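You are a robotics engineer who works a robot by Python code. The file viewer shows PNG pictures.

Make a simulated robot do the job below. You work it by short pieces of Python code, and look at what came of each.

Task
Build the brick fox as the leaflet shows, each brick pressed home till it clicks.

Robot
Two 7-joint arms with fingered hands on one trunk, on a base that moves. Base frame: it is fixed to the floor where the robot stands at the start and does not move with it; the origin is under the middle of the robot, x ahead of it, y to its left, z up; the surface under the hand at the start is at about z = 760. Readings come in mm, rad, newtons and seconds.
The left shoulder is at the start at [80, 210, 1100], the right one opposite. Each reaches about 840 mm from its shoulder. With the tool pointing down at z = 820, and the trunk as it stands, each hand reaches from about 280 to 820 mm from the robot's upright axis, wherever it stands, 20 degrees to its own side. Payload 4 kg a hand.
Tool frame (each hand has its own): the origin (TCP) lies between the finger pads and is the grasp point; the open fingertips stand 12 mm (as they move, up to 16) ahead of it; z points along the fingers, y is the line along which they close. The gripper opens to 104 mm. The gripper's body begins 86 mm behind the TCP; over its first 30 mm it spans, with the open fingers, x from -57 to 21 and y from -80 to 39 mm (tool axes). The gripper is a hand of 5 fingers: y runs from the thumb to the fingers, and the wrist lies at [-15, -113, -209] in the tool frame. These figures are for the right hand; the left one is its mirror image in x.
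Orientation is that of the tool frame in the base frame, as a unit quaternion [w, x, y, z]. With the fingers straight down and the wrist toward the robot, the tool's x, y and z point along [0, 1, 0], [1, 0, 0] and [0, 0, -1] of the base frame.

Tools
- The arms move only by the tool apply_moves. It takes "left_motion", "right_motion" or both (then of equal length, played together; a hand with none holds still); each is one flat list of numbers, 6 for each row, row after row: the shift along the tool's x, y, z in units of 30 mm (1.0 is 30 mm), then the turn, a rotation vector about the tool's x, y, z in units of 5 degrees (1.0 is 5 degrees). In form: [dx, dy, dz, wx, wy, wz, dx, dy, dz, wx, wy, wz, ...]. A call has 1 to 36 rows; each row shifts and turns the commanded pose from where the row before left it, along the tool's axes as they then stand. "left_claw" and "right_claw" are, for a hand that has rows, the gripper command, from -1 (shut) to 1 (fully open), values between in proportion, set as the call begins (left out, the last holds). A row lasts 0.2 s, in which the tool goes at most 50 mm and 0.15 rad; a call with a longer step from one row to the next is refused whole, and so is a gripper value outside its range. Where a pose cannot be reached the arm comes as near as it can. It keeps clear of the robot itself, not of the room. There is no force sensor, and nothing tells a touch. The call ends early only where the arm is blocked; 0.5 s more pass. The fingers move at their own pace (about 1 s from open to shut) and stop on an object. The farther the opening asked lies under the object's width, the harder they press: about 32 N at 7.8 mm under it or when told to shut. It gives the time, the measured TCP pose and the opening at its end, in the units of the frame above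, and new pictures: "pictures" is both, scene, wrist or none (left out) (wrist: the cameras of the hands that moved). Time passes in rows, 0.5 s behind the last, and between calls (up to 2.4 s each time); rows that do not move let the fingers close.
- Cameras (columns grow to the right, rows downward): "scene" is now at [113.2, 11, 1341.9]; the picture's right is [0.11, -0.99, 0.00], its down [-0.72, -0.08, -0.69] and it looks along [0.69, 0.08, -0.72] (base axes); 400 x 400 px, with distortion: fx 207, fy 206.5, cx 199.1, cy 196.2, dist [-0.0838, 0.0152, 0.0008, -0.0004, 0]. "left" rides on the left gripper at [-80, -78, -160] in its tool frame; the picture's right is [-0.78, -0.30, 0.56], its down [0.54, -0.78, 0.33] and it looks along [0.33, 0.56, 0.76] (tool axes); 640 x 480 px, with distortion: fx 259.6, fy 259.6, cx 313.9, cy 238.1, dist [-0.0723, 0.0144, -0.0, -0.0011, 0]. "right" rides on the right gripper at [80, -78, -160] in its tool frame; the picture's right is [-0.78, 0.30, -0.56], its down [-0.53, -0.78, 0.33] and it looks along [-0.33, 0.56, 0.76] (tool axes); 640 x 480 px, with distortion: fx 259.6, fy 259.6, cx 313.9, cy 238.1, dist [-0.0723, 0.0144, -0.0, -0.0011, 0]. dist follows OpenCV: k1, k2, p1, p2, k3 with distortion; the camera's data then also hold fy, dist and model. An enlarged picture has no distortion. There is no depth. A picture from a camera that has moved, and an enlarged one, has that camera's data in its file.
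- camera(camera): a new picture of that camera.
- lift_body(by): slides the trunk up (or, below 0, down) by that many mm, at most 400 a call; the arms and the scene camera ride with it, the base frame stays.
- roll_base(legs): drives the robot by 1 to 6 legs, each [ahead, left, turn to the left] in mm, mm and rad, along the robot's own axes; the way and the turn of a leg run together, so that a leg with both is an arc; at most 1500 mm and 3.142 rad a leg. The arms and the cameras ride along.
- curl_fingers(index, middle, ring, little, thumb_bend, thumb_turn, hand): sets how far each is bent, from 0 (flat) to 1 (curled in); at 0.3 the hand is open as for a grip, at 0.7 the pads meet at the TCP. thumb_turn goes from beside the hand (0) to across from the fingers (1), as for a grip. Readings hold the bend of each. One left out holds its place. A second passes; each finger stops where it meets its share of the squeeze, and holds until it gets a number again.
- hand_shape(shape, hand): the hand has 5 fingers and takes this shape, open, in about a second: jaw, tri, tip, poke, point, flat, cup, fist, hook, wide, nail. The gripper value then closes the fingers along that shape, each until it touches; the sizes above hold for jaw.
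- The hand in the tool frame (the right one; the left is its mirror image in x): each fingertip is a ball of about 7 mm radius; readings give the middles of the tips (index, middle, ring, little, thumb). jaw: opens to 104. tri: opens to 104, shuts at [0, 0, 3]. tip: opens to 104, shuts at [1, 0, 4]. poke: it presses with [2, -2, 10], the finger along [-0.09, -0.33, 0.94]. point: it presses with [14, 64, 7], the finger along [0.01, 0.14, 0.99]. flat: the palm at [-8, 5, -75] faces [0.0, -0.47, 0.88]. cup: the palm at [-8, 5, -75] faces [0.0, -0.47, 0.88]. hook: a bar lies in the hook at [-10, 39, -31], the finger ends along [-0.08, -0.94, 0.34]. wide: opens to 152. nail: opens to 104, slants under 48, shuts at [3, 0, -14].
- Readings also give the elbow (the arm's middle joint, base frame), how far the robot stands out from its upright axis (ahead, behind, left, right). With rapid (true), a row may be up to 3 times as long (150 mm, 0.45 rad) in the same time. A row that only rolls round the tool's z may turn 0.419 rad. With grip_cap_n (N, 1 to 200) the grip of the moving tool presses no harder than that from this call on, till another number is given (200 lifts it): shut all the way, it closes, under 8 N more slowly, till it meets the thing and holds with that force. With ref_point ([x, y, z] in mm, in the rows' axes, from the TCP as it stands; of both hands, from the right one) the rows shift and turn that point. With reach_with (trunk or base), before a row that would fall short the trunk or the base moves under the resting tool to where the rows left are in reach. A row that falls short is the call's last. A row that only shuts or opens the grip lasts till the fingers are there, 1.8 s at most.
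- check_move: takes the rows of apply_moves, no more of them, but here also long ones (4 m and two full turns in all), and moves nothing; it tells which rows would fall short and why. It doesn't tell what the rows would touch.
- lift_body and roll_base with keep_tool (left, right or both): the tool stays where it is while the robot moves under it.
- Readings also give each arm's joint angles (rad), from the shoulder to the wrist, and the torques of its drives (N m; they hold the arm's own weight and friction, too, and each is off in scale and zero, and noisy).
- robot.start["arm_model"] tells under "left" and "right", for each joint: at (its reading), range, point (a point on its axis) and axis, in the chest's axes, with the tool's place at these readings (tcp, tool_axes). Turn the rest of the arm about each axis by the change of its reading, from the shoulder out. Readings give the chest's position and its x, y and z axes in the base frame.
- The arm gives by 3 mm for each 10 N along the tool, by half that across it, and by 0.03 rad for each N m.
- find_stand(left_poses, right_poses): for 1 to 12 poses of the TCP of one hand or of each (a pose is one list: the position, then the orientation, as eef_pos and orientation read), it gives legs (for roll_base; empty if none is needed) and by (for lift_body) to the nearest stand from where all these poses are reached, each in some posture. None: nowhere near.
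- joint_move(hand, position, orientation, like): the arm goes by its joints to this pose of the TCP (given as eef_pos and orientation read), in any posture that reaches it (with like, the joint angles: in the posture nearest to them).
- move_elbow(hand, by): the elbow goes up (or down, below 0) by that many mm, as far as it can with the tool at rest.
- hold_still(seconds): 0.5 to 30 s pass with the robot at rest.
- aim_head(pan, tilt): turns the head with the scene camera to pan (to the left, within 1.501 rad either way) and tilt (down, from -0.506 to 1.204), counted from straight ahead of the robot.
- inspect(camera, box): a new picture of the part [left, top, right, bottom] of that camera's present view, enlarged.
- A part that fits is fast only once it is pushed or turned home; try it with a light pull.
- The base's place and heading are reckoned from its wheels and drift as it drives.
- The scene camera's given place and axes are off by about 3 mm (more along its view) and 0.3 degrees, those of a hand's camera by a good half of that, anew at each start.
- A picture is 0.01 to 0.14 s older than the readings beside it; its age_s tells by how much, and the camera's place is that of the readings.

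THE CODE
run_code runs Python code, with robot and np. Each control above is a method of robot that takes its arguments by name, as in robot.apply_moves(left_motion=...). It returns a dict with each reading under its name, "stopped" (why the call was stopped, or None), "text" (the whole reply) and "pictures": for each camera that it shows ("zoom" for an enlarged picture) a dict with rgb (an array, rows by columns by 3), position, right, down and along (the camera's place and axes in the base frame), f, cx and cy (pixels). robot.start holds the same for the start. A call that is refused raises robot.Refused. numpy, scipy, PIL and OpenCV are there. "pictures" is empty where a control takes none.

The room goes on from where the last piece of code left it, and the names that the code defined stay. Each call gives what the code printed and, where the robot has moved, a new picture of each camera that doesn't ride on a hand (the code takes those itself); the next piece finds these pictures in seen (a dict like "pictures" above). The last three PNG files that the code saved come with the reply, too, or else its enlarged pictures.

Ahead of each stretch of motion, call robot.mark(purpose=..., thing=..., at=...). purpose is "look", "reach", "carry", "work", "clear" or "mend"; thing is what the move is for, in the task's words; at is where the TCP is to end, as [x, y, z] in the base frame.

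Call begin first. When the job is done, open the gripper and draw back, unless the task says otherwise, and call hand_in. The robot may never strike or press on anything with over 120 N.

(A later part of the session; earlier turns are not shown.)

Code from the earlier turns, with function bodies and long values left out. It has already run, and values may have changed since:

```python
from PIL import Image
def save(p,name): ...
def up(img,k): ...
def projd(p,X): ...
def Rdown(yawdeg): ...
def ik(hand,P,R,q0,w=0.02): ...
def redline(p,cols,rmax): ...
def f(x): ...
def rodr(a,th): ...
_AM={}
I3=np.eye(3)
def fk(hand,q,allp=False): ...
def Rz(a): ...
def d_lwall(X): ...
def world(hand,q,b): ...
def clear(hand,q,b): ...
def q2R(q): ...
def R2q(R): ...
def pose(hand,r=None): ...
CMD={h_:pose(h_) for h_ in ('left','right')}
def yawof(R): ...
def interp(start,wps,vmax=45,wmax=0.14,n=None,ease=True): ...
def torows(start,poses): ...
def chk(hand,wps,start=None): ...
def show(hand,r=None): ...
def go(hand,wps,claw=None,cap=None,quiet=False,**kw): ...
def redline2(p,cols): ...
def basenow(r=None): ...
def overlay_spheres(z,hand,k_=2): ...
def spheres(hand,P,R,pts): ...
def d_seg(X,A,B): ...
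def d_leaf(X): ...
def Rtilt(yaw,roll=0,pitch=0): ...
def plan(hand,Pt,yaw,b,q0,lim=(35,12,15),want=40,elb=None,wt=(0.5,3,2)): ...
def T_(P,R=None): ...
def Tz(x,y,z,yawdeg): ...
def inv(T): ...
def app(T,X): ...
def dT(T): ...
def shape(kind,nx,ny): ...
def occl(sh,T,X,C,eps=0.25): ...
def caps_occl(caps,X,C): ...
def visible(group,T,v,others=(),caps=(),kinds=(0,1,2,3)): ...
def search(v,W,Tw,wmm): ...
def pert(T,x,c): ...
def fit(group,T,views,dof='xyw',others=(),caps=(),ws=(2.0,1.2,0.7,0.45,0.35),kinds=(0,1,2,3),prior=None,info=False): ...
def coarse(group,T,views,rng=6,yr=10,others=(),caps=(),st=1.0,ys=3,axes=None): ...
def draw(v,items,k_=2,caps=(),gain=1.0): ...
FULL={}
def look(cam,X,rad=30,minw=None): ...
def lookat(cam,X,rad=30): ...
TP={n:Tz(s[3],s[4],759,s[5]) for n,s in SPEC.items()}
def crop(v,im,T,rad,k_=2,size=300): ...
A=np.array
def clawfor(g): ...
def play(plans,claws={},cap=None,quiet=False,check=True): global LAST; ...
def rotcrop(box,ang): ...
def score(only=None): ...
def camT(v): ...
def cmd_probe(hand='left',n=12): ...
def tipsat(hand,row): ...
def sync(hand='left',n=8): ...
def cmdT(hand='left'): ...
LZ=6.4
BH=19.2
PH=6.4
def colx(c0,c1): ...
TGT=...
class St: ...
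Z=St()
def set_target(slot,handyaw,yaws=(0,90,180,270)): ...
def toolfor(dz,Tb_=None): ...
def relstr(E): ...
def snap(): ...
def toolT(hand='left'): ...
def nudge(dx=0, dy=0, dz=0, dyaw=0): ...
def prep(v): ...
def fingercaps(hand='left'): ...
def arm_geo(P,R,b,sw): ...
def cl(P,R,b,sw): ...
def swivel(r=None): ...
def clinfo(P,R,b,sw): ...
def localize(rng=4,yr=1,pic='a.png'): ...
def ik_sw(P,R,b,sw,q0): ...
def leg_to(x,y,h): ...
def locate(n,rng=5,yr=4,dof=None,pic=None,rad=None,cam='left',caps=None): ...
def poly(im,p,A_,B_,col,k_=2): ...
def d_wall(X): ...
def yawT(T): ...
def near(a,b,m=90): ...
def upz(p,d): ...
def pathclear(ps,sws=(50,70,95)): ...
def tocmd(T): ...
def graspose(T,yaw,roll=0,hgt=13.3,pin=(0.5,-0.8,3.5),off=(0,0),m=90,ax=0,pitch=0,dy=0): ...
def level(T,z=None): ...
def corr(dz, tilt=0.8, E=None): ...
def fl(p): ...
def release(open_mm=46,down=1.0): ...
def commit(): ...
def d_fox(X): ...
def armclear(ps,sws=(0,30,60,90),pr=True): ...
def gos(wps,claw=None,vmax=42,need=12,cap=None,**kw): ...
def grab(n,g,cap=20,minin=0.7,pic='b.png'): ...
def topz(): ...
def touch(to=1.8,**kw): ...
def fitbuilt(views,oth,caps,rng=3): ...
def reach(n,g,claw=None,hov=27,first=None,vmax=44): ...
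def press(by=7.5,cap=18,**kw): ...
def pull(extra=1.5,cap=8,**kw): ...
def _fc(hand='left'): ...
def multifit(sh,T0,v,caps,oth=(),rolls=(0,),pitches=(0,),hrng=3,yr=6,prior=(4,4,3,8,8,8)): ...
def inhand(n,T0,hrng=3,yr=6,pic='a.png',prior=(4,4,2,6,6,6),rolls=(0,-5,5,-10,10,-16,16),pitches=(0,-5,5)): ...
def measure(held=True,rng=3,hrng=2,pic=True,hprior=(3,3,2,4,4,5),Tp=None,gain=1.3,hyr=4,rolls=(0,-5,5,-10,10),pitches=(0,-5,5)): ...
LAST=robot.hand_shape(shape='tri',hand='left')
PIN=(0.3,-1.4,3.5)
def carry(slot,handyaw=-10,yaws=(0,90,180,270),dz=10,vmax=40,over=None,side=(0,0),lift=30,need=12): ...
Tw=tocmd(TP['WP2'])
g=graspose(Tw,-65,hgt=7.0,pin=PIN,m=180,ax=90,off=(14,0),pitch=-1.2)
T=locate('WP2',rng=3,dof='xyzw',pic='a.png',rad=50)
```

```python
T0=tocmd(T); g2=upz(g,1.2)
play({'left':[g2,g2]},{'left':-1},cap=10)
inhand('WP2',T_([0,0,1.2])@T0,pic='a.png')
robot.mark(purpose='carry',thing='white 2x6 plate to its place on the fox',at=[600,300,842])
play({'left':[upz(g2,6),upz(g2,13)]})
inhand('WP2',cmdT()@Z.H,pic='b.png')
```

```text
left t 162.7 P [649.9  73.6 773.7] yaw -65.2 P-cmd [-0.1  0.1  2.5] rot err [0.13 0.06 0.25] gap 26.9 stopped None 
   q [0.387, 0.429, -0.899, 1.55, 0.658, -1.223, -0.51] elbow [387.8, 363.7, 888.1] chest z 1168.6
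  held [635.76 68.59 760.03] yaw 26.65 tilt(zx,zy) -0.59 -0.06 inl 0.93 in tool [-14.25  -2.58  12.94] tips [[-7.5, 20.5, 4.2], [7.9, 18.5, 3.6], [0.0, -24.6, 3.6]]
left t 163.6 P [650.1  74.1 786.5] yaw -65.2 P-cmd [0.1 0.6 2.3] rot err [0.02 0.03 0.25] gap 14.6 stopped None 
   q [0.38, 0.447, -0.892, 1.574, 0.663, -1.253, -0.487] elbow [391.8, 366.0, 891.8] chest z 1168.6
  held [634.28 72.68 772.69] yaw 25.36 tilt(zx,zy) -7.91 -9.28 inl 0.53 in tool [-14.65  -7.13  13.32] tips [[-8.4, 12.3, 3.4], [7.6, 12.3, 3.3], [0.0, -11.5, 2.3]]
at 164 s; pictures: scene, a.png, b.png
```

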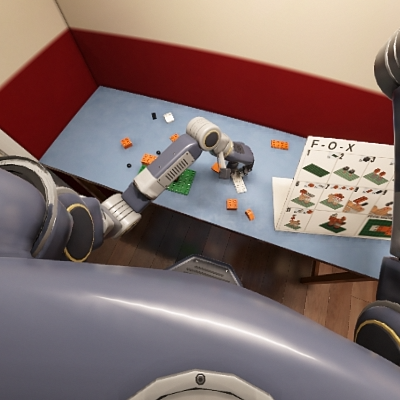

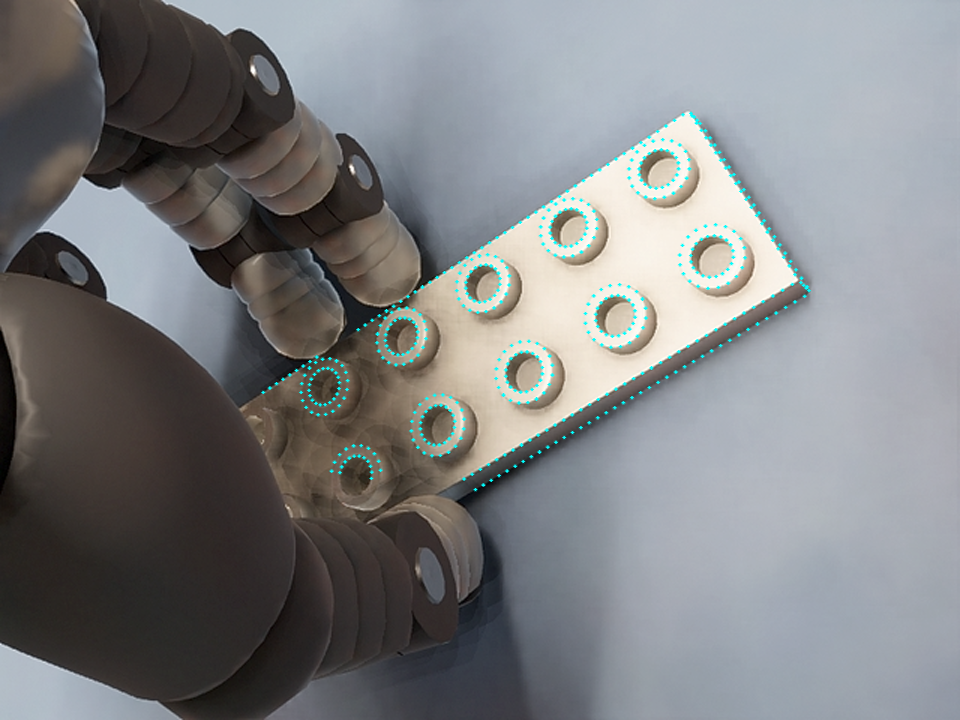

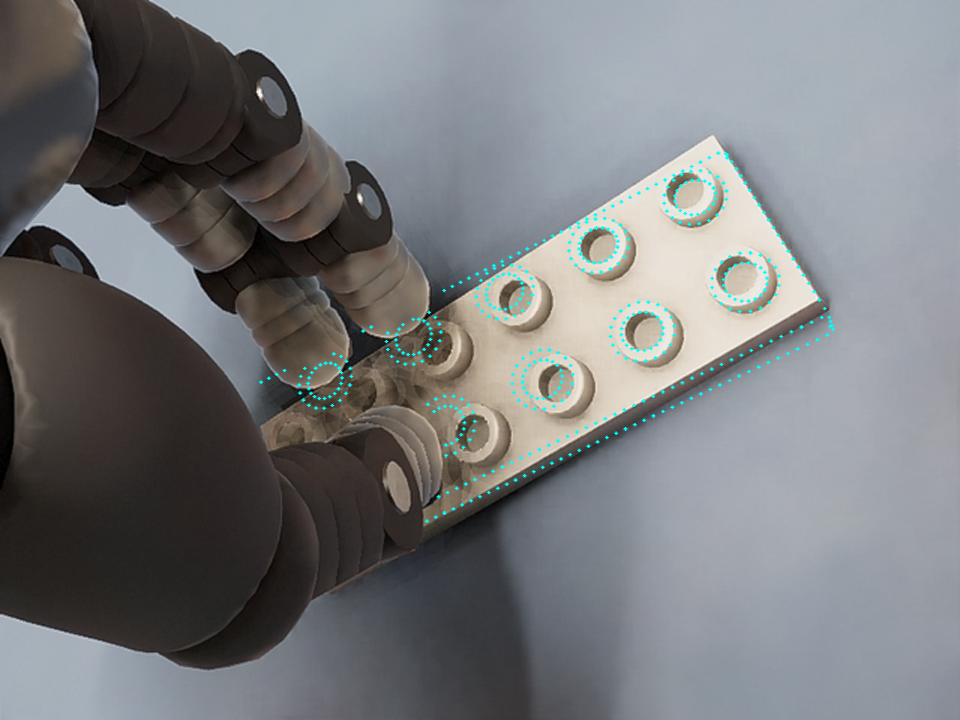

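```python
robot.mark(purpose='mend',thing='white 2x6 plate, gripped anew with the nails',at=fl(g[0]+[0,0,-17]))
LAST=robot.hand_shape(shape='nail',hand='left')
snap(); TP['WP2']=level(TP['WP2'],759.6); TP['WP2']=locate('WP2',rng=5,yr=6,dof='xyzw',rad=55); Tw=tocmd(TP['WP2']); print(dT(Tw))
NPIN=(-2.4,-1.6,-14)
def nailpose(T,yaw,off=(0,0),m=180,ax=90,hgt=6.6): return graspose(T,yaw,hgt=hgt,pin=NPIN,m=m,ax=ax,off=off,pitch=-1.0)
g=nailpose(Tw,-65,off=(11,0)); print(g[0])
play({'left':[upz(g,29),upz(g,25),upz(g,20),upz(g,15),upz(g,8),upz(g,2.5),g]},{'left':clawfor(43)}); print(LAST['left_joint torques'],LAST['left_fingertips'])
snap(); T=locate('WP2',rng=3,dof='xyzw',rad=50); print('by cmd',dT(tocmd(T)),'in tool',(inv(Z.tT)@T)[:3,3]); T0=tocmd(T)
play({'left':[g,g]},{'left':-1},cap=5)
inhand('WP2',T0,pic='a.png')
robot.mark(purpose='carry',thing='white 2x6 plate to its place on the fox',at=[600,300,825])
play({'left':[upz(g,8),upz(g,16),upz(g,24)]})
inhand('WP2',cmdT()@Z.H,pic='b.png',rolls=(0,-12,12,-18,18,-6,6,-25,25))
```

```text
WP2 [635.79 69.33 760.76] yaw 26.31 tilt(zx,zy) 0.00 0.00 inl 0.93 n 629 moved [-1.7  1.7  1.2]
[635.53 70.32 758.89] yaw 26.12 tilt(zx,zy) -0.26 -0.14
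[648.3474022   74.54629936 751.57614146]
left t 166.7 P [649.7  75.7 753.6] yaw -64.0 P-cmd [1.4 1.2 2. ] rot err [-0.28 -0.07 -0.1 ] gap 42.7 stopped None 
   q [0.394, 0.386, -0.899, 1.52, 0.628, -1.171, -0.529] elbow [375.4, 362.2, 886.2] chest z 1168.7
[-1.05, 7.34, 2.89, 5.25, 0.3, 0.48, 0.19] [[-1.5, 28.6, -13.7], [6.9, -4.7, -47.1], [25.2, -6.8, -54.8], [35.7, -7.7, -60.4], [-1.4, -28.8, -15.6]]
WP2 [635.42 70.02 759.68] yaw 26.41 tilt(zx,zy) 0.00 0.00 inl 0.9 n 547 moved [-0.4  0.7 -1.1]
by cmd [635.23 69.57 758.37] yaw 26.36 tilt(zx,zy) -0.30 -0.25 in tool [-13.96913738  -1.18628718  -6.81258102]
left t 167.8 P [649.3  75.5 753.3] yaw -64.0 P-cmd [1.  1.  1.7] rot err [-0.19  0.07 -0.1 ] gap 28.1 stopped None 
   q [0.393, 0.386, -0.899, 1.52, 0.628, -1.171, -0.529] elbow [375.4, 362.2, 886.2] chest z 1168.6
  held [633.31 72.13 759.61] yaw 26.27 tilt(zx,zy) -0.41 -0.00 inl 0.9 in tool [-14.48  -4.04  -7.13] tips [[-2.1, 18.7, -13.9], [7.8, -4.0, -48.3], [-1.4, -24.9, -15.6]]
left t 168.9 P [648.6  75.5 777.8] yaw -63.8 P-cmd [0.3 1.  2.2] rot err [-0.17 -0.04  0.12] gap 25.4 stopped None 
   q [0.384, 0.415, -0.887, 1.574, 0.634, -1.236, -0.485] elbow [382.5, 362.2, 889.3] chest z 1168.6
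  held [635.30 69.74 779.64] yaw 27.72 tilt(zx,zy) -8.97 -7.76 inl 0.93 in tool [-14.17  -1.62  -1.64] tips [[-2.9, 19.6, -12.9], [7.8, -3.9, -56.7], [-1.8, -22.3, -14.2]]
at 169 s; pictures: scene, a.png, b.png
```

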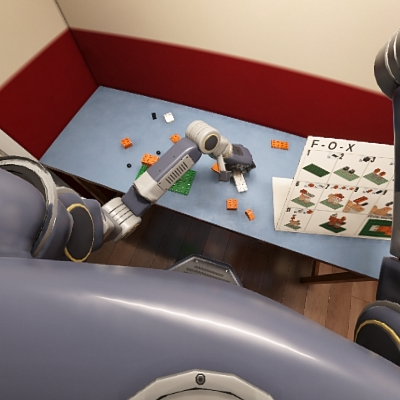

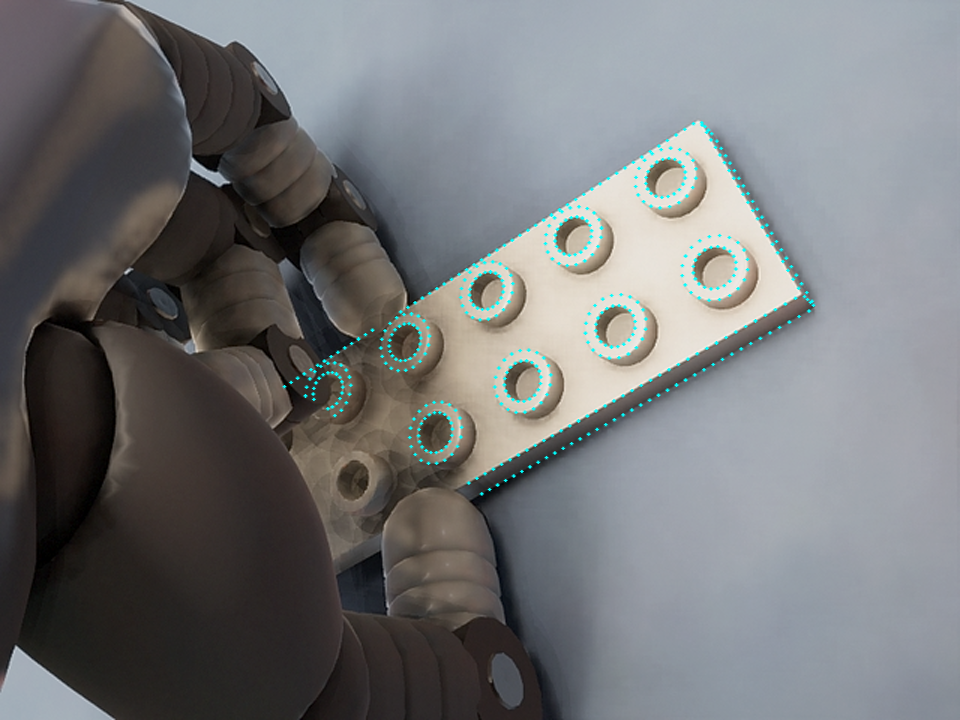

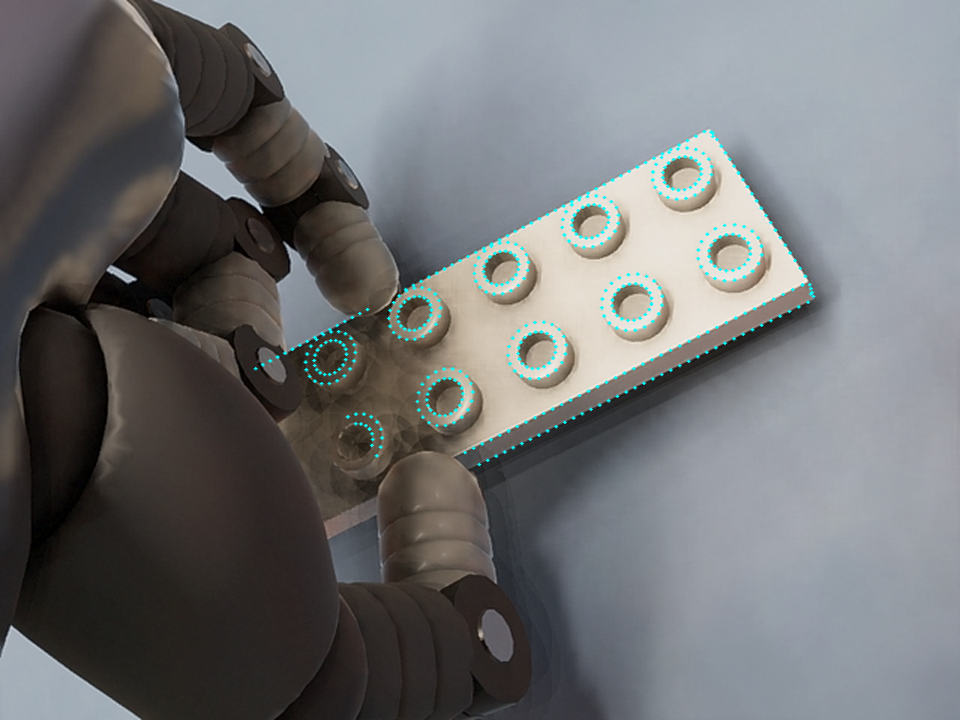

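```python
carry('jaw',yaws=(0,180),dz=12,side=(4.5,0),vmax=30,lift=26); measure(hrng=3,hyr=6); print(LAST['left_fingertips'])
```

```text
clear fox/leaflet/wall/left wall [ 83. 128. 201. 150.]
left t 171.7 P [601.  295.2 838.1] yaw -6.8 P-cmd [-0.4  0.2  0.5] rot err [-0.01  0.26  0.05] gap 25.0 stopped None 
   q [0.836, -0.119, -0.456, 2.168, 0.386, -1.456, -0.284] elbow [236.5, 289.3, 875.7] chest z 1168.6
  OFFSET dx 2.88 dy -0.42 dz 11.04 | rx 0.92 ry 2.72 yaw -1.30  inl (0.8, 0.97) sd [0.12, 0.04, 0.18]
     slip dx 0.59 dy 0.10 dz -1.50 | rx -0.96 ry -3.07 yaw -1.27 | plate by cmd [601.69 317.54 759.28] yaw -95.56 tilt(zx,zy) -0.07 -0.34
[[-2.9, 19.6, -12.9], [7.8, -3.9, -56.7], [24.9, -4.9, -64.2], [37.2, -6.1, -69.5], [-1.4, -21.7, -13.9]]
at 172 s; pictures: scene, a.png
```

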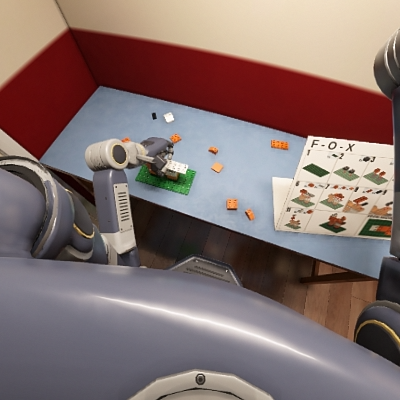

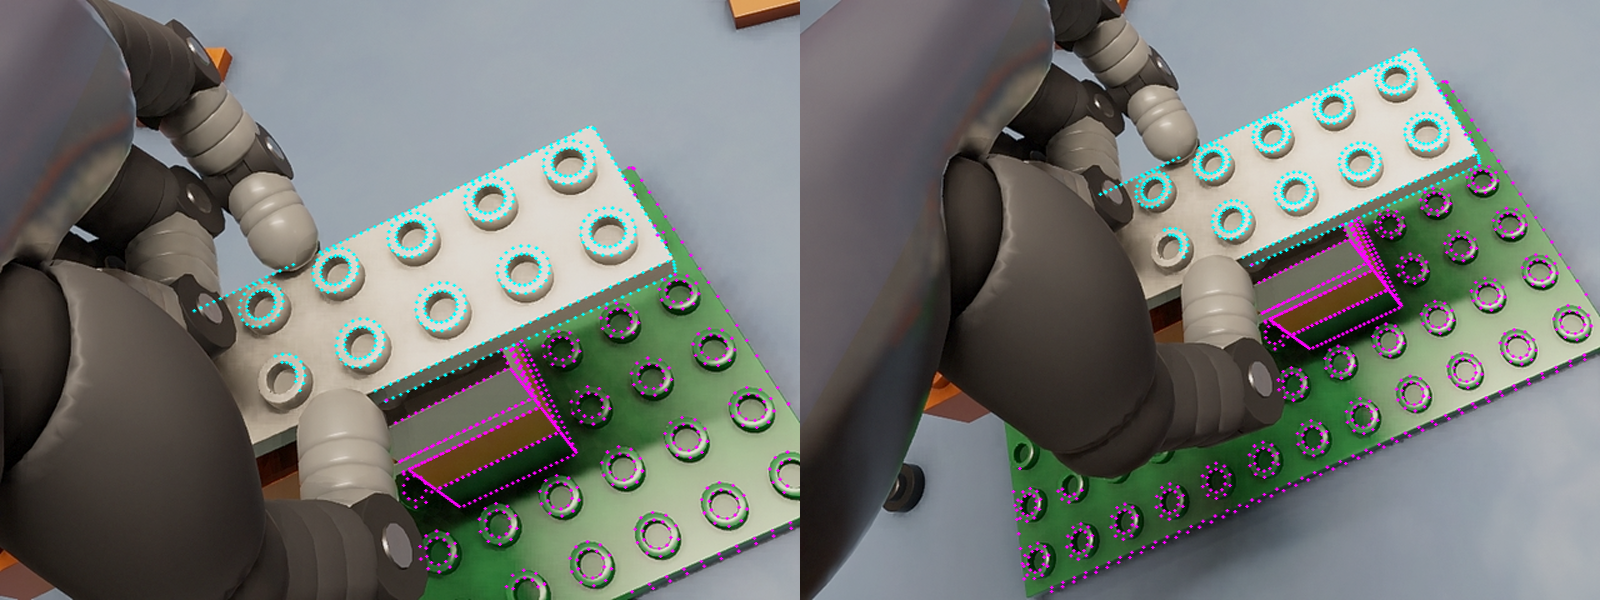

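```python
print(touch(to=2.3)); print(LAST['left_fingertips'])
```

```text
touch, torques [-0.97, 1.98, 1.34, 5.03, 0.54, 0.24, 0.12]
  OFFSET dx 0.11 dy -0.16 dz 3.55 | rx 1.49 ry 0.03 yaw -0.08  inl (0.8, 0.96) sd [0.12, 0.04, 0.18]
     slip dx 0.21 dy 0.05 dz -0.26 | rx -0.94 ry 0.48 yaw -0.20 | plate by cmd [601.42 317.91 757.79] yaw -95.69 tilt(zx,zy) 0.30 -0.43
True
[[-2.9, 19.6, -12.9], [7.8, -3.9, -56.7], [24.9, -4.9, -64.2], [37.2, -6.1, -69.5], [-1.4, -21.7, -13.9]]
at 173 s; pictures: scene, a.png
```

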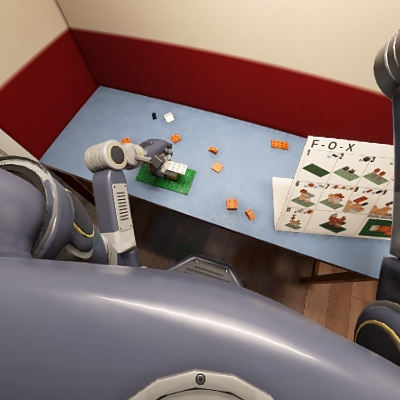

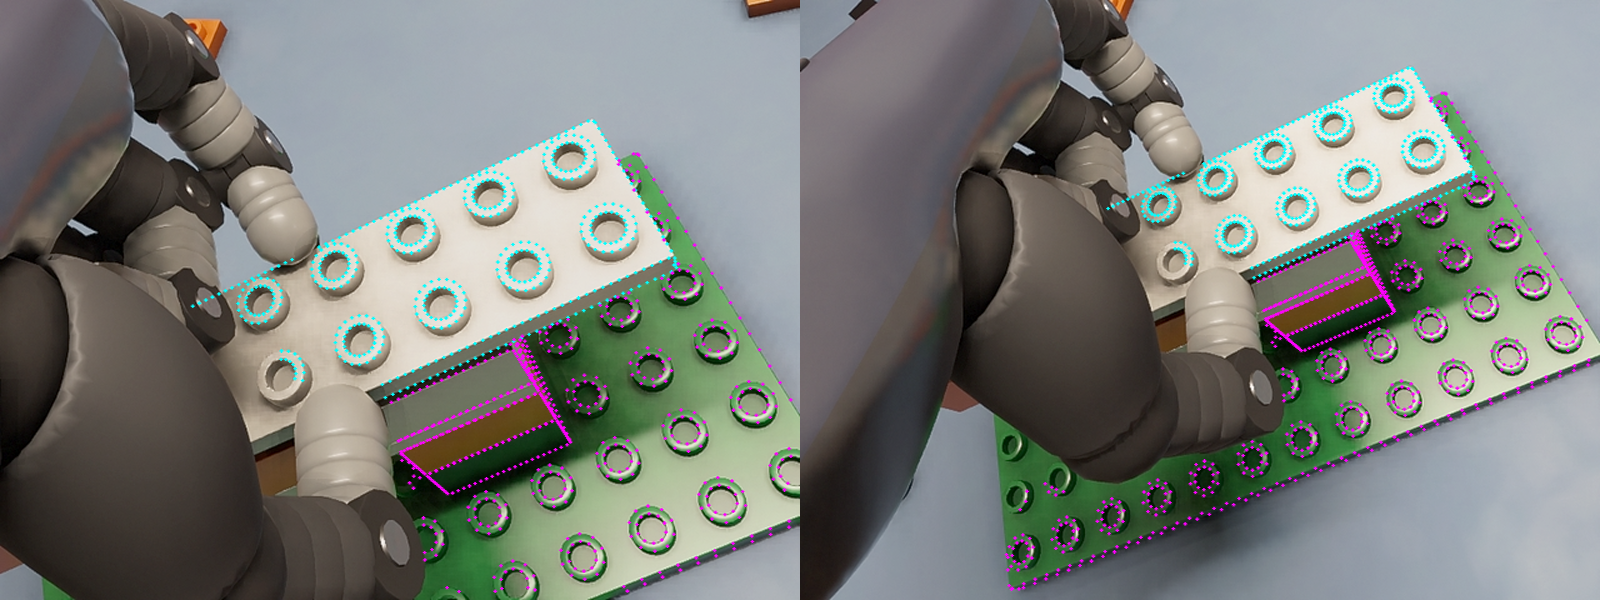

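```python
print(press(by=14,cap=32)); print(LAST['left_fingertips'])
```

```text
press, torques [-1.41, -3.86, 2.27, -4.97, -1.81, -1.99, 0.22]
  OFFSET dx 0.15 dy -0.10 dz 2.67 | rx 3.46 ry 0.05 yaw -0.08  inl (0.81, 0.96) sd [0.12, 0.04, 0.17]
     slip dx -0.90 dy 0.35 dz 0.91 | rx -1.04 ry 1.22 yaw 0.00 | plate by cmd [599.58 315.61 744.89] yaw -95.73 tilt(zx,zy) 1.36 0.72
  squeeze of the arm 14.4 mm
False
[[-4.4, 19.5, -13.3], [8.0, -2.8, -58.0], [25.7, -4.2, -65.2], [37.2, -6.1, -69.5], [-1.9, -22.9, -13.6]]
at 174 s; pictures: scene, a.png
```

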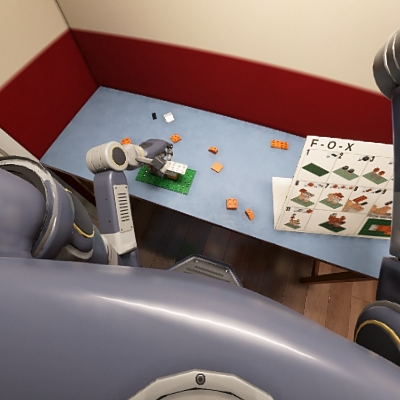

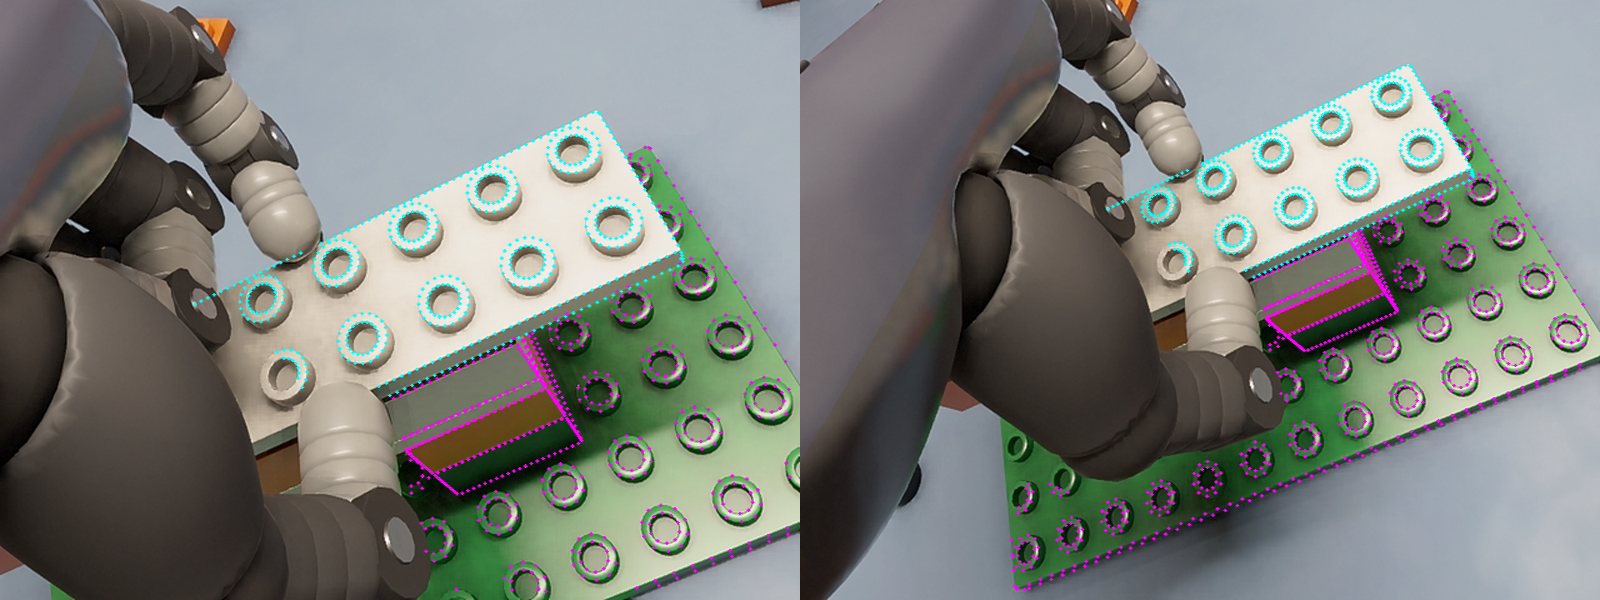

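```python
c=app(Z.Tb0,[10,0,80])
z=look('scene',c,45); Image.fromarray(up(z['rgb'],2)).save('a.png')
v=lookat('left',app(Z.Tb,[10,-5,76]),22); Image.fromarray(up(np.clip(255*(v['rgb']/255.)**0.7,0,255).astype(np.uint8),2)).save('b.png')
p=robot.camera(camera='right')['pictures']['right']; FULL['right']=p; print(projd(p,c)); save(p,'c.png')
print(LAST['left_bend'])
```

```text
[[-112.78067239   19.10548275]]
[0.72, 1.0, 1.0, 1.0, 0.5, 1.0]
at 174 s; pictures: a.png, b.png, c.png
```

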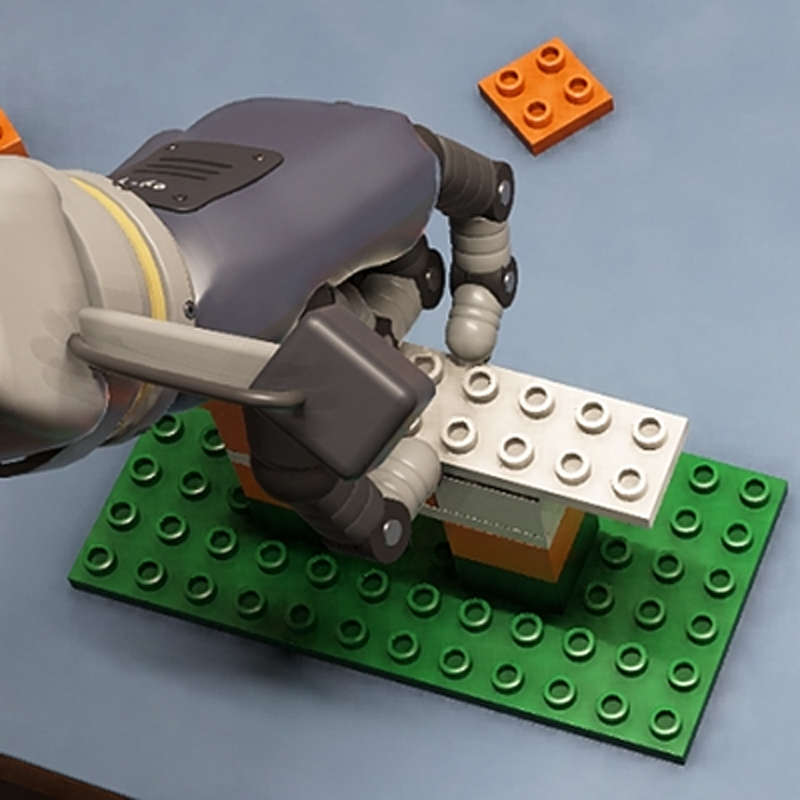

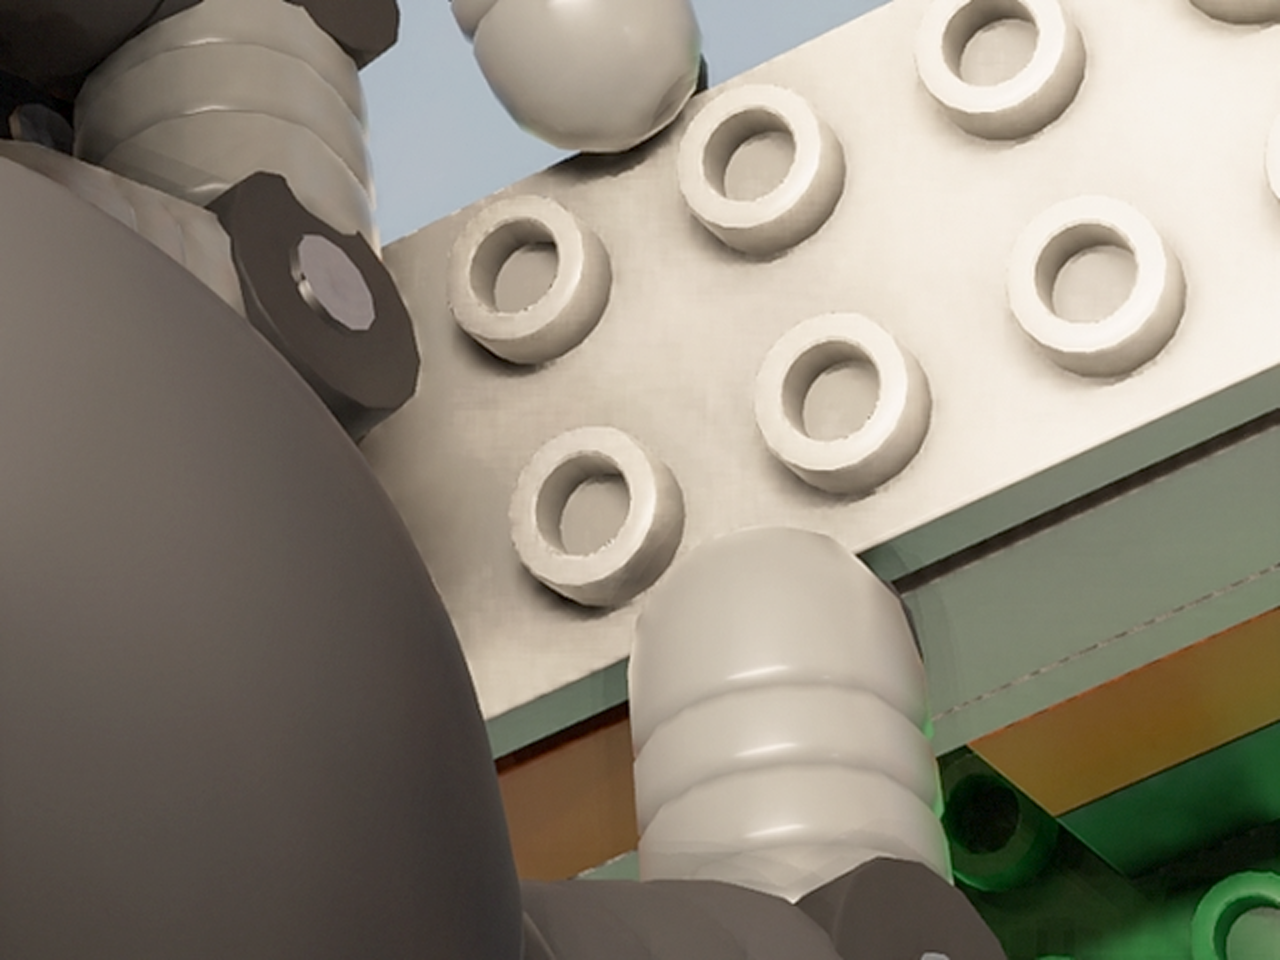

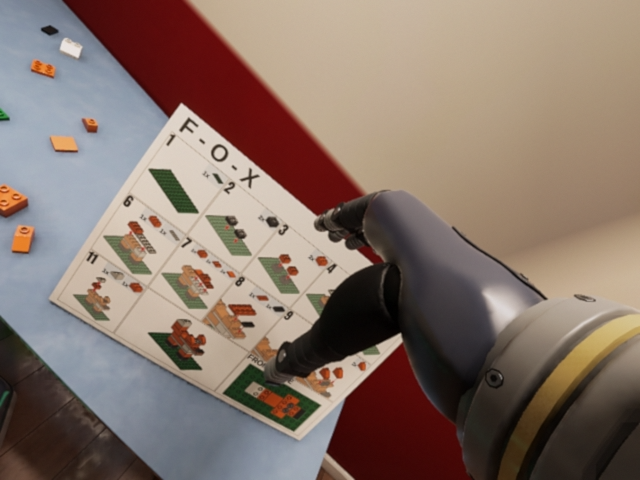

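```python
def jac(q,b):
    pt,Ks,K2,at,tcp,TA=_AM['left']; R=I3; t=np.zeros(3); J=[]; P,Rt=fk('left',q); Q=Rz(b[2])
    for i in range(7):
        p=R@pt[i]+t; a_=R@np.array([Ks[i][2,1],Ks[i][0,2],Ks[i][1,0]]); J.append(np.r_[Q@np.cross(a_,(P-p)/1000),Q@a_])
        R=R@(I3+np.sin(q[i]-at[i])*Ks[i]+(1-np.cos(q[i]-at[i]))*K2[i]); t=p-R@pt[i]
    return np.array(J)
def wrench(tau,tau0,q=None):
    J=jac(LAST['left_joint angles'] if q is None else q,basenow()); W=1/np.array([0.5,0.6,0.5,0.5,0.2,0.15,0.1]); d=-(A(tau)-A(tau0))
    w=np.linalg.lstsq(np.vstack([J*W[:,None],np.diag([0.05,0.05,0,0,0,3.0])]),np.r_[d*W,np.zeros(6)],rcond=None)[0]
    return 'F on hand %s, acts at base offset x %.0f y %.0f mm from TCP'%(w[:3].round(1),-w[4]/w[2]*1000,w[3]/w[2]*1000)
print('jaw  ',wrench([-1.41,-3.86,2.27,-4.97,-1.81,-1.99,0.22],[-0.97,1.98,1.34,5.03,0.54,0.24,0.12]))
print('belly',wrench([-1.96,-0.88,1.23,-2.0,-1.08,-0.69,-0.28],[-1.26,1.44,1.43,4.66,0.39,0.42,0.1],[1.377,-0.106,-0.881,2.058,0.431,-1.508,-0.428]))
print('body ',wrench([-1.21,-1.07,1.27,-1.17,-0.3,-0.79,-0.08],[-0.22,2.35,2.05,3.88,0.12,0.39,0.08],[0.888,-0.028,-0.553,2.159,0.216,-1.529,-0.321]))
tp=app(inv(Z.Tb)@Z.tT,np.array(LAST['left_fingertips'])); print(tp.round(1), 'rump top',LZ+4*BH+PH)
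print('thumb base in plate frame',app(inv(Z.Tb)@Z.tT,A([[0,-36,-45],[0,-33,-62],[25,10,-45],[25,25,-52],[42,10,-55]])).round())
```

```text
jaw   F on hand [-5.   0.8 27.3], acts at base offset x 18 y 15 mm from TCP
belly F on hand [-1.7  2.2 21.1], acts at base offset x -22 y 3 mm from TCP
body  F on hand [-2.8  2.8 14.7], acts at base offset x 12 y -26 mm from TCP
[[ 19.7  20.7  84.8]
 [ -2.5  -5.1 123.4]
 [-21.4  -6.8 126.3]
 [-33.5  -8.8 127.6]
 [ 17.4 -21.6  81. ]] rump top 89.60000000000001
thumb base in plate frame [[  8. -37. 110.]
 [  4. -36. 127.]
 [-16.   9. 108.]
 [-18.  23. 116.]
 [-35.   8. 114.]]
at 174 s; pictures: none, as the robot has not moved
```

```python
robot.mark(purpose='mend',thing='white 2x6 plate, cocked on its studs',at=fl(app(Z.Tb0,[16,0,100])))
play({'left':[nudge(0,0,7),nudge(0,0,13.5)]},{'left':-1},cap=8,quiet=True)
play({'left':[CMD['left']]},{'left':clawfor(46)},quiet=True)
P0,R0_=CMD['left']; go('left',[(P0+[0,-2,20],R0_),(P0+[0,-2,45],Rdown(-6))],vmax=25)
LAST=robot.hand_shape(shape='poke',hand='left'); print(LAST['left_fingertips'],LAST['left_bend'])
measure(held=False,Tp=Z.Tb0@T_([0,0,2.7])@Z.Tl); save(FULL['left'],'b.png')
```

```text
left t 178.0 P [602.2 297.3 872.5] yaw -6.1 P-cmd [ 0.4  1.5 -0.3] rot err [-0.   -0.   -0.08] gap 46.5 stopped None 
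   q [0.688, 0.059, -0.578, 2.248, 0.099, -1.651, -0.068] elbow [276.0, 328.6, 868.2] chest z 1169.2
[[-1.8, 7.0, 4.8], [8.5, -4.3, -43.1], [24.9, -8.2, -48.9], [37.3, -9.1, -57.3], [-11.0, 0.0, -38.6]] [0.66, 0.9, 0.92, 0.93, 1.0, 0.93]
  OFFSET dx 0.14 dy -0.11 dz 2.59 | rx 3.54 ry 0.30 yaw 0.08  inl (0.8, 0.89) sd [0.11, 0.09, 0.2]
     slip - | plate by cmd [602.23 320.71 760.87] yaw -95.55 tilt(zx,zy) 0.17 -0.27
at 180 s; pictures: scene, a.png, b.png
```

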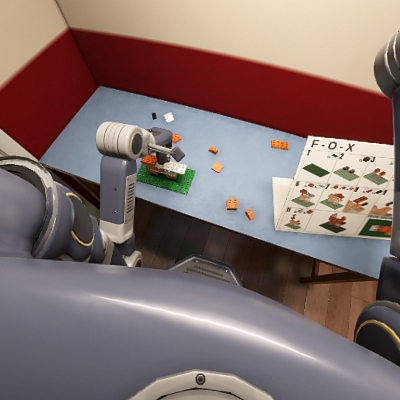

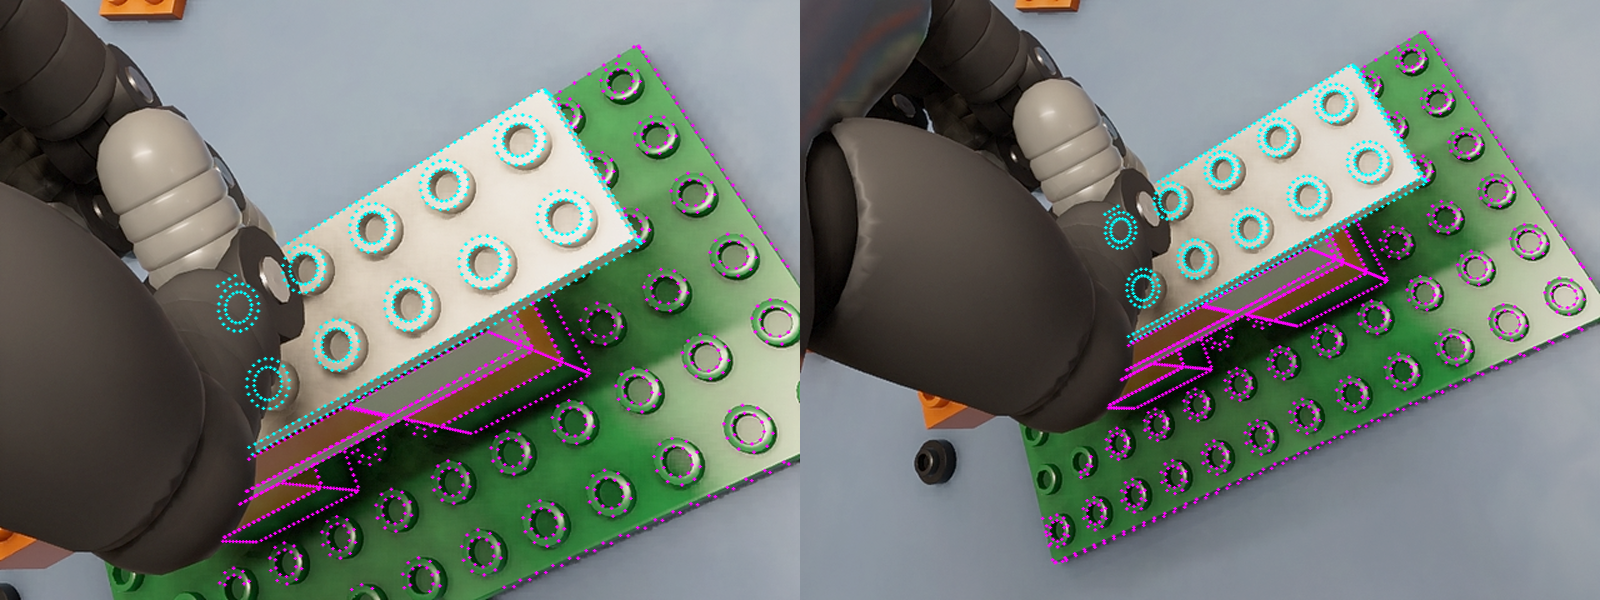

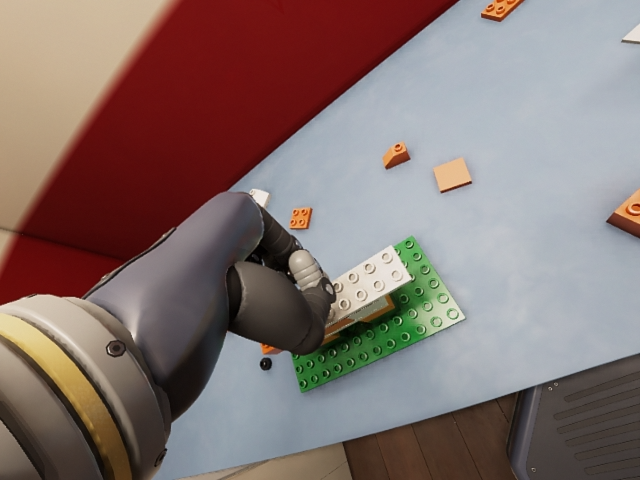

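```python
_fc_nail=_fc
def _fc(hand='left'):
    if LAST[hand+'_shape']!='poke': return _fc_nail(hand)
    T=toolT(hand); tips=np.array(LAST[hand+'_fingertips']); caps=[]
    for a_,b_,r1,r2 in ((tips[0],A([-6,22,-25.]),7.5,10),(tips[4],A([-8,-22,-24.]),8,11),(A([-8,-22,-24.]),A([-2,-36,-50.]),11,17)):
        for t in np.linspace(0,1,6): caps.append((app(T,a_+(b_-a_)*t),r1+(r2-r1)*t))
    return caps
def pokepose(xy,ztop,dz,Tb_,yaw=None):
    R=Rdown(yawT(Tb_)+90 if yaw is None else yaw); tip=A(LAST['left_fingertips'][0])+[0.3,-1.0,8.0]
    return (app(Tb_,[xy[0],xy[1],ztop+dz])-R@tip,R)
Tb_=level(Z.Tbc,760.0); Tb_[:2,3]=(Tb_[:2,3]+[601.6,318.0])/2; zt=TGT['jaw'][2]+PH
robot.mark(purpose='work',thing='press white 2x6 plate home',at=fl(pokepose((16,1),zt,0,Tb_)[0]))
Z.pk=[pokepose((16,1),zt,d,Tb_) for d in (16,8,3,0,-3,-6,-9)]
play({'left':Z.pk}); print(LAST['left_joint torques'],LAST['left_fingertips'][0])
measure(held=False,Tp=Z.Tb0@T_([0,0,1.3])@Z.Tl,hrng=3); print('tip in plate frame',app(inv(Z.Tb)@Z.tT,LAST['left_fingertips'][0]).round(1),'top',zt)
```

```text
left t 181.5 P [597.4 305.6 848.4] yaw -5.5 P-cmd [1.9 0.2 7.8] rot err [-0.12 -0.89  0.04] gap 0.1 stopped None 
   q [0.721, -0.066, -0.534, 2.227, 0.087, -1.518, -0.173] elbow [250.4, 304.3, 872.4] chest z 1169.4
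[-0.91, -0.56, 1.45, -0.3, -0.06, -1.53, -0.02] [-4.0, -1.8, 2.5]
  OFFSET dx 0.11 dy 0.15 dz 1.85 | rx 8.01 ry 0.36 yaw 0.02  inl (0.83, 0.95) sd [0.14, 0.08, 0.23]
     slip - | plate by cmd [599.00 320.77 752.39] yaw -95.74 tilt(zx,zy) 0.88 -0.31
tip in plate frame [19.3 -5.1 85.7] top 76.8
at 182 s; pictures: scene, a.png
```

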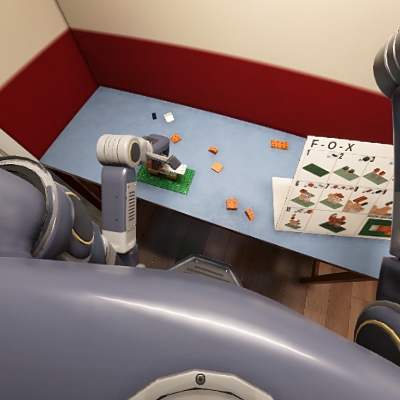

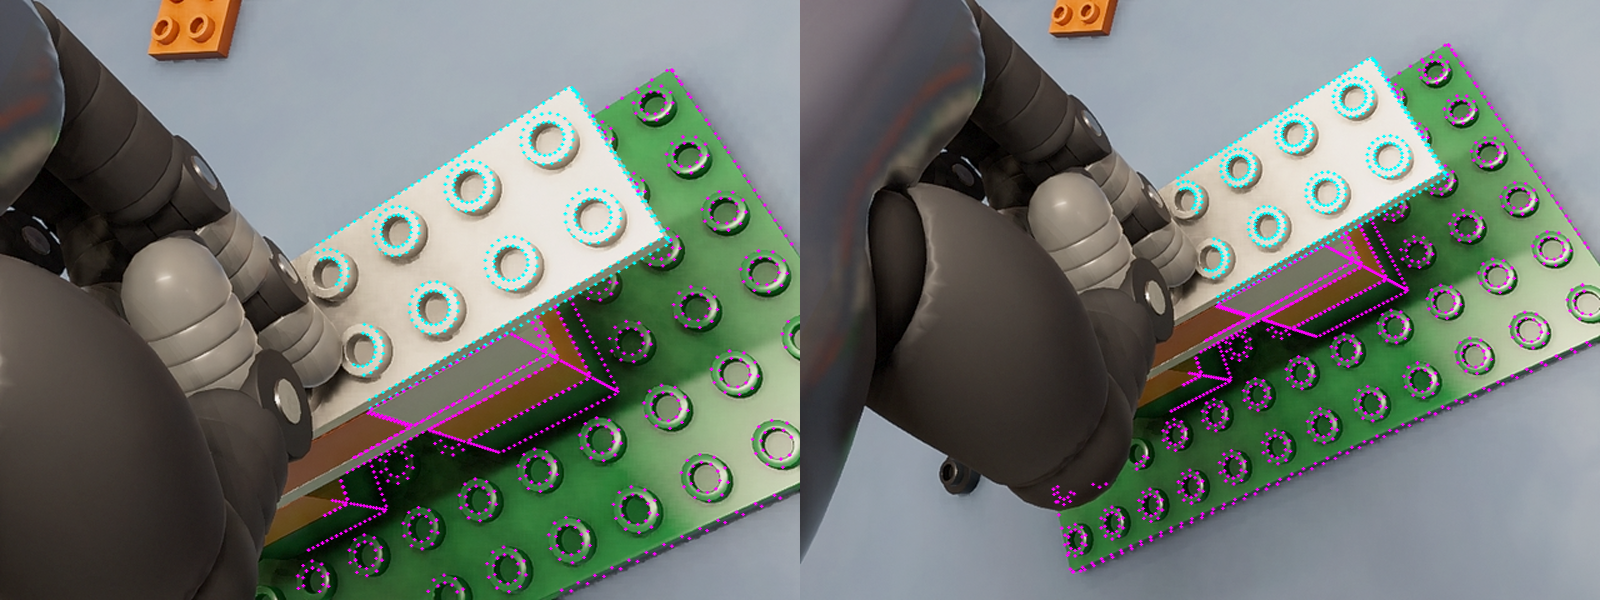

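```python
def pokepose(xy,ztop,dz,Tb_,yaw=None):
    R=Rdown(yawT(Tb_)+90 if yaw is None else yaw); return (app(Tb_,[xy[0],xy[1],ztop+dz])-R@A([-2.5,-2.5,10.5]),R)
ps=[nudge(0,0,7),nudge(-1,3,14)]+[pokepose((16,7),zt,d,Tb_) for d in (9,5,1,-2,-5,-8)]
play({'left':ps}); print(LAST['left_joint torques'],LAST['left_fingertips'][0])
measure(held=False,Tp=Z.Tb0@T_([0,0,0.5])@Z.Tl,hrng=3); print('tip in plate frame',app(inv(Z.Tb)@Z.tT,LAST['left_fingertips'][0]).round(1),'top',zt)
```

```text
left t 183.6 P [612.4 306.3 847.9] yaw -5.6 P-cmd [2.3 1.3 8.6] rot err [-0.12 -0.89 -0.04] gap 0.1 stopped None 
   q [0.705, -0.007, -0.539, 2.178, 0.101, -1.518, -0.14] elbow [264.6, 316.1, 868.6] chest z 1169.4
[-0.46, -0.72, 1.84, -1.38, -0.36, -1.55, -0.13] [-2.6, -3.4, 2.2]
  OFFSET dx 0.32 dy -1.93 dz 1.35 | rx -2.71 ry 1.77 yaw 1.98  inl (0.39, 0.5) sd [0.14, 0.09, 0.27]
     slip - | plate by cmd [592.32 322.48 751.10] yaw -94.16 tilt(zx,zy) 0.22 -0.61
tip in plate frame [17.8 15.1 86.3] top 76.8
at 184 s; pictures: scene, a.png
```

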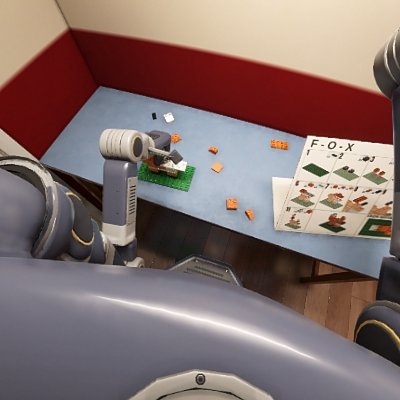

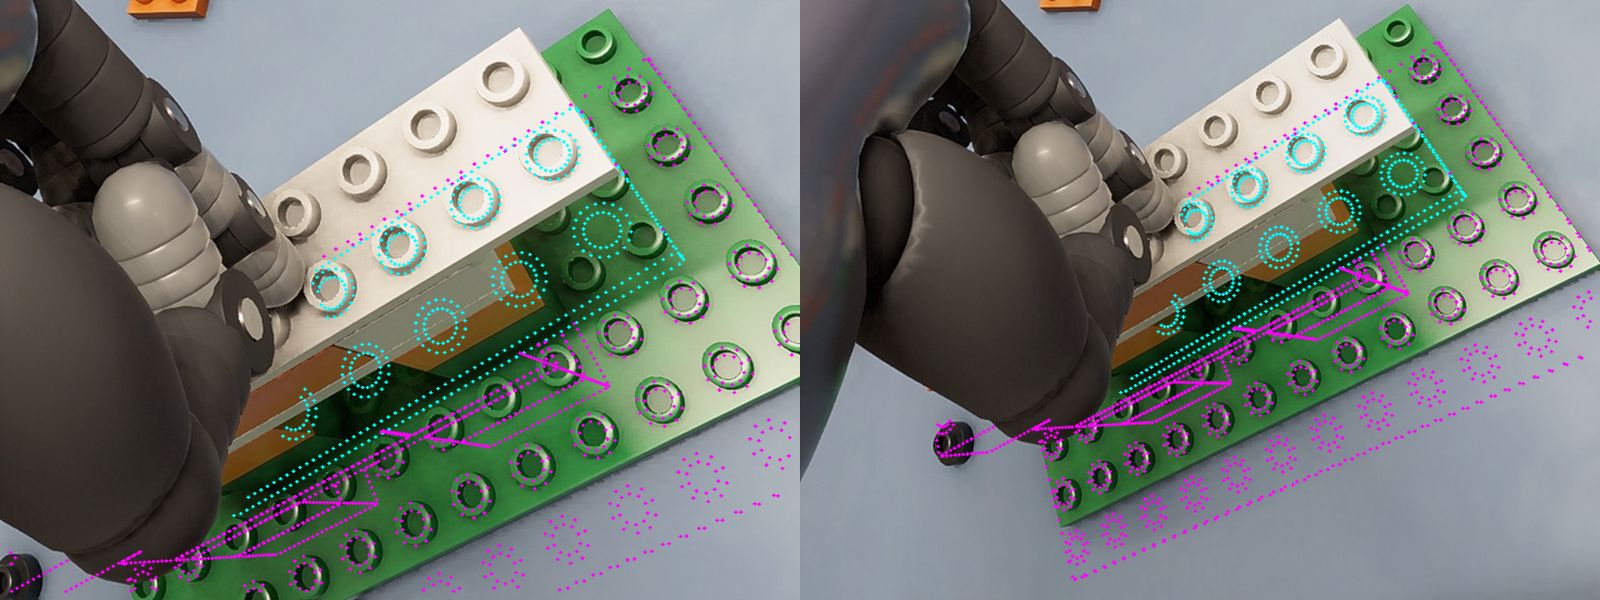

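```python
Z.Tb0=level(Z.Tb@T_([0,16,0]),759.7); print(dT(Z.Tb0))
measure(held=False,Tp=Z.Tb0@T_([0,0,0.5])@Z.Tl,hrng=3); print('tip in plate frame',app(inv(Z.Tb)@Z.tT,LAST['left_fingertips'][0]).round(1),'top',zt)
```

```text
[612.32 321.33 759.70] yaw -94.11 tilt(zx,zy) 0.00 0.00
  OFFSET dx 0.19 dy 0.00 dz 1.74 | rx 7.40 ry 0.34 yaw 0.01  inl (0.83, 0.93) sd [0.14, 0.08, 0.24]
     slip - | plate by cmd [608.44 321.27 751.42] yaw -93.68 tilt(zx,zy) 1.02 -0.33
tip in plate frame [18.2 -2.4 85.7] top 76.8
at 184 s; pictures: a.png
```

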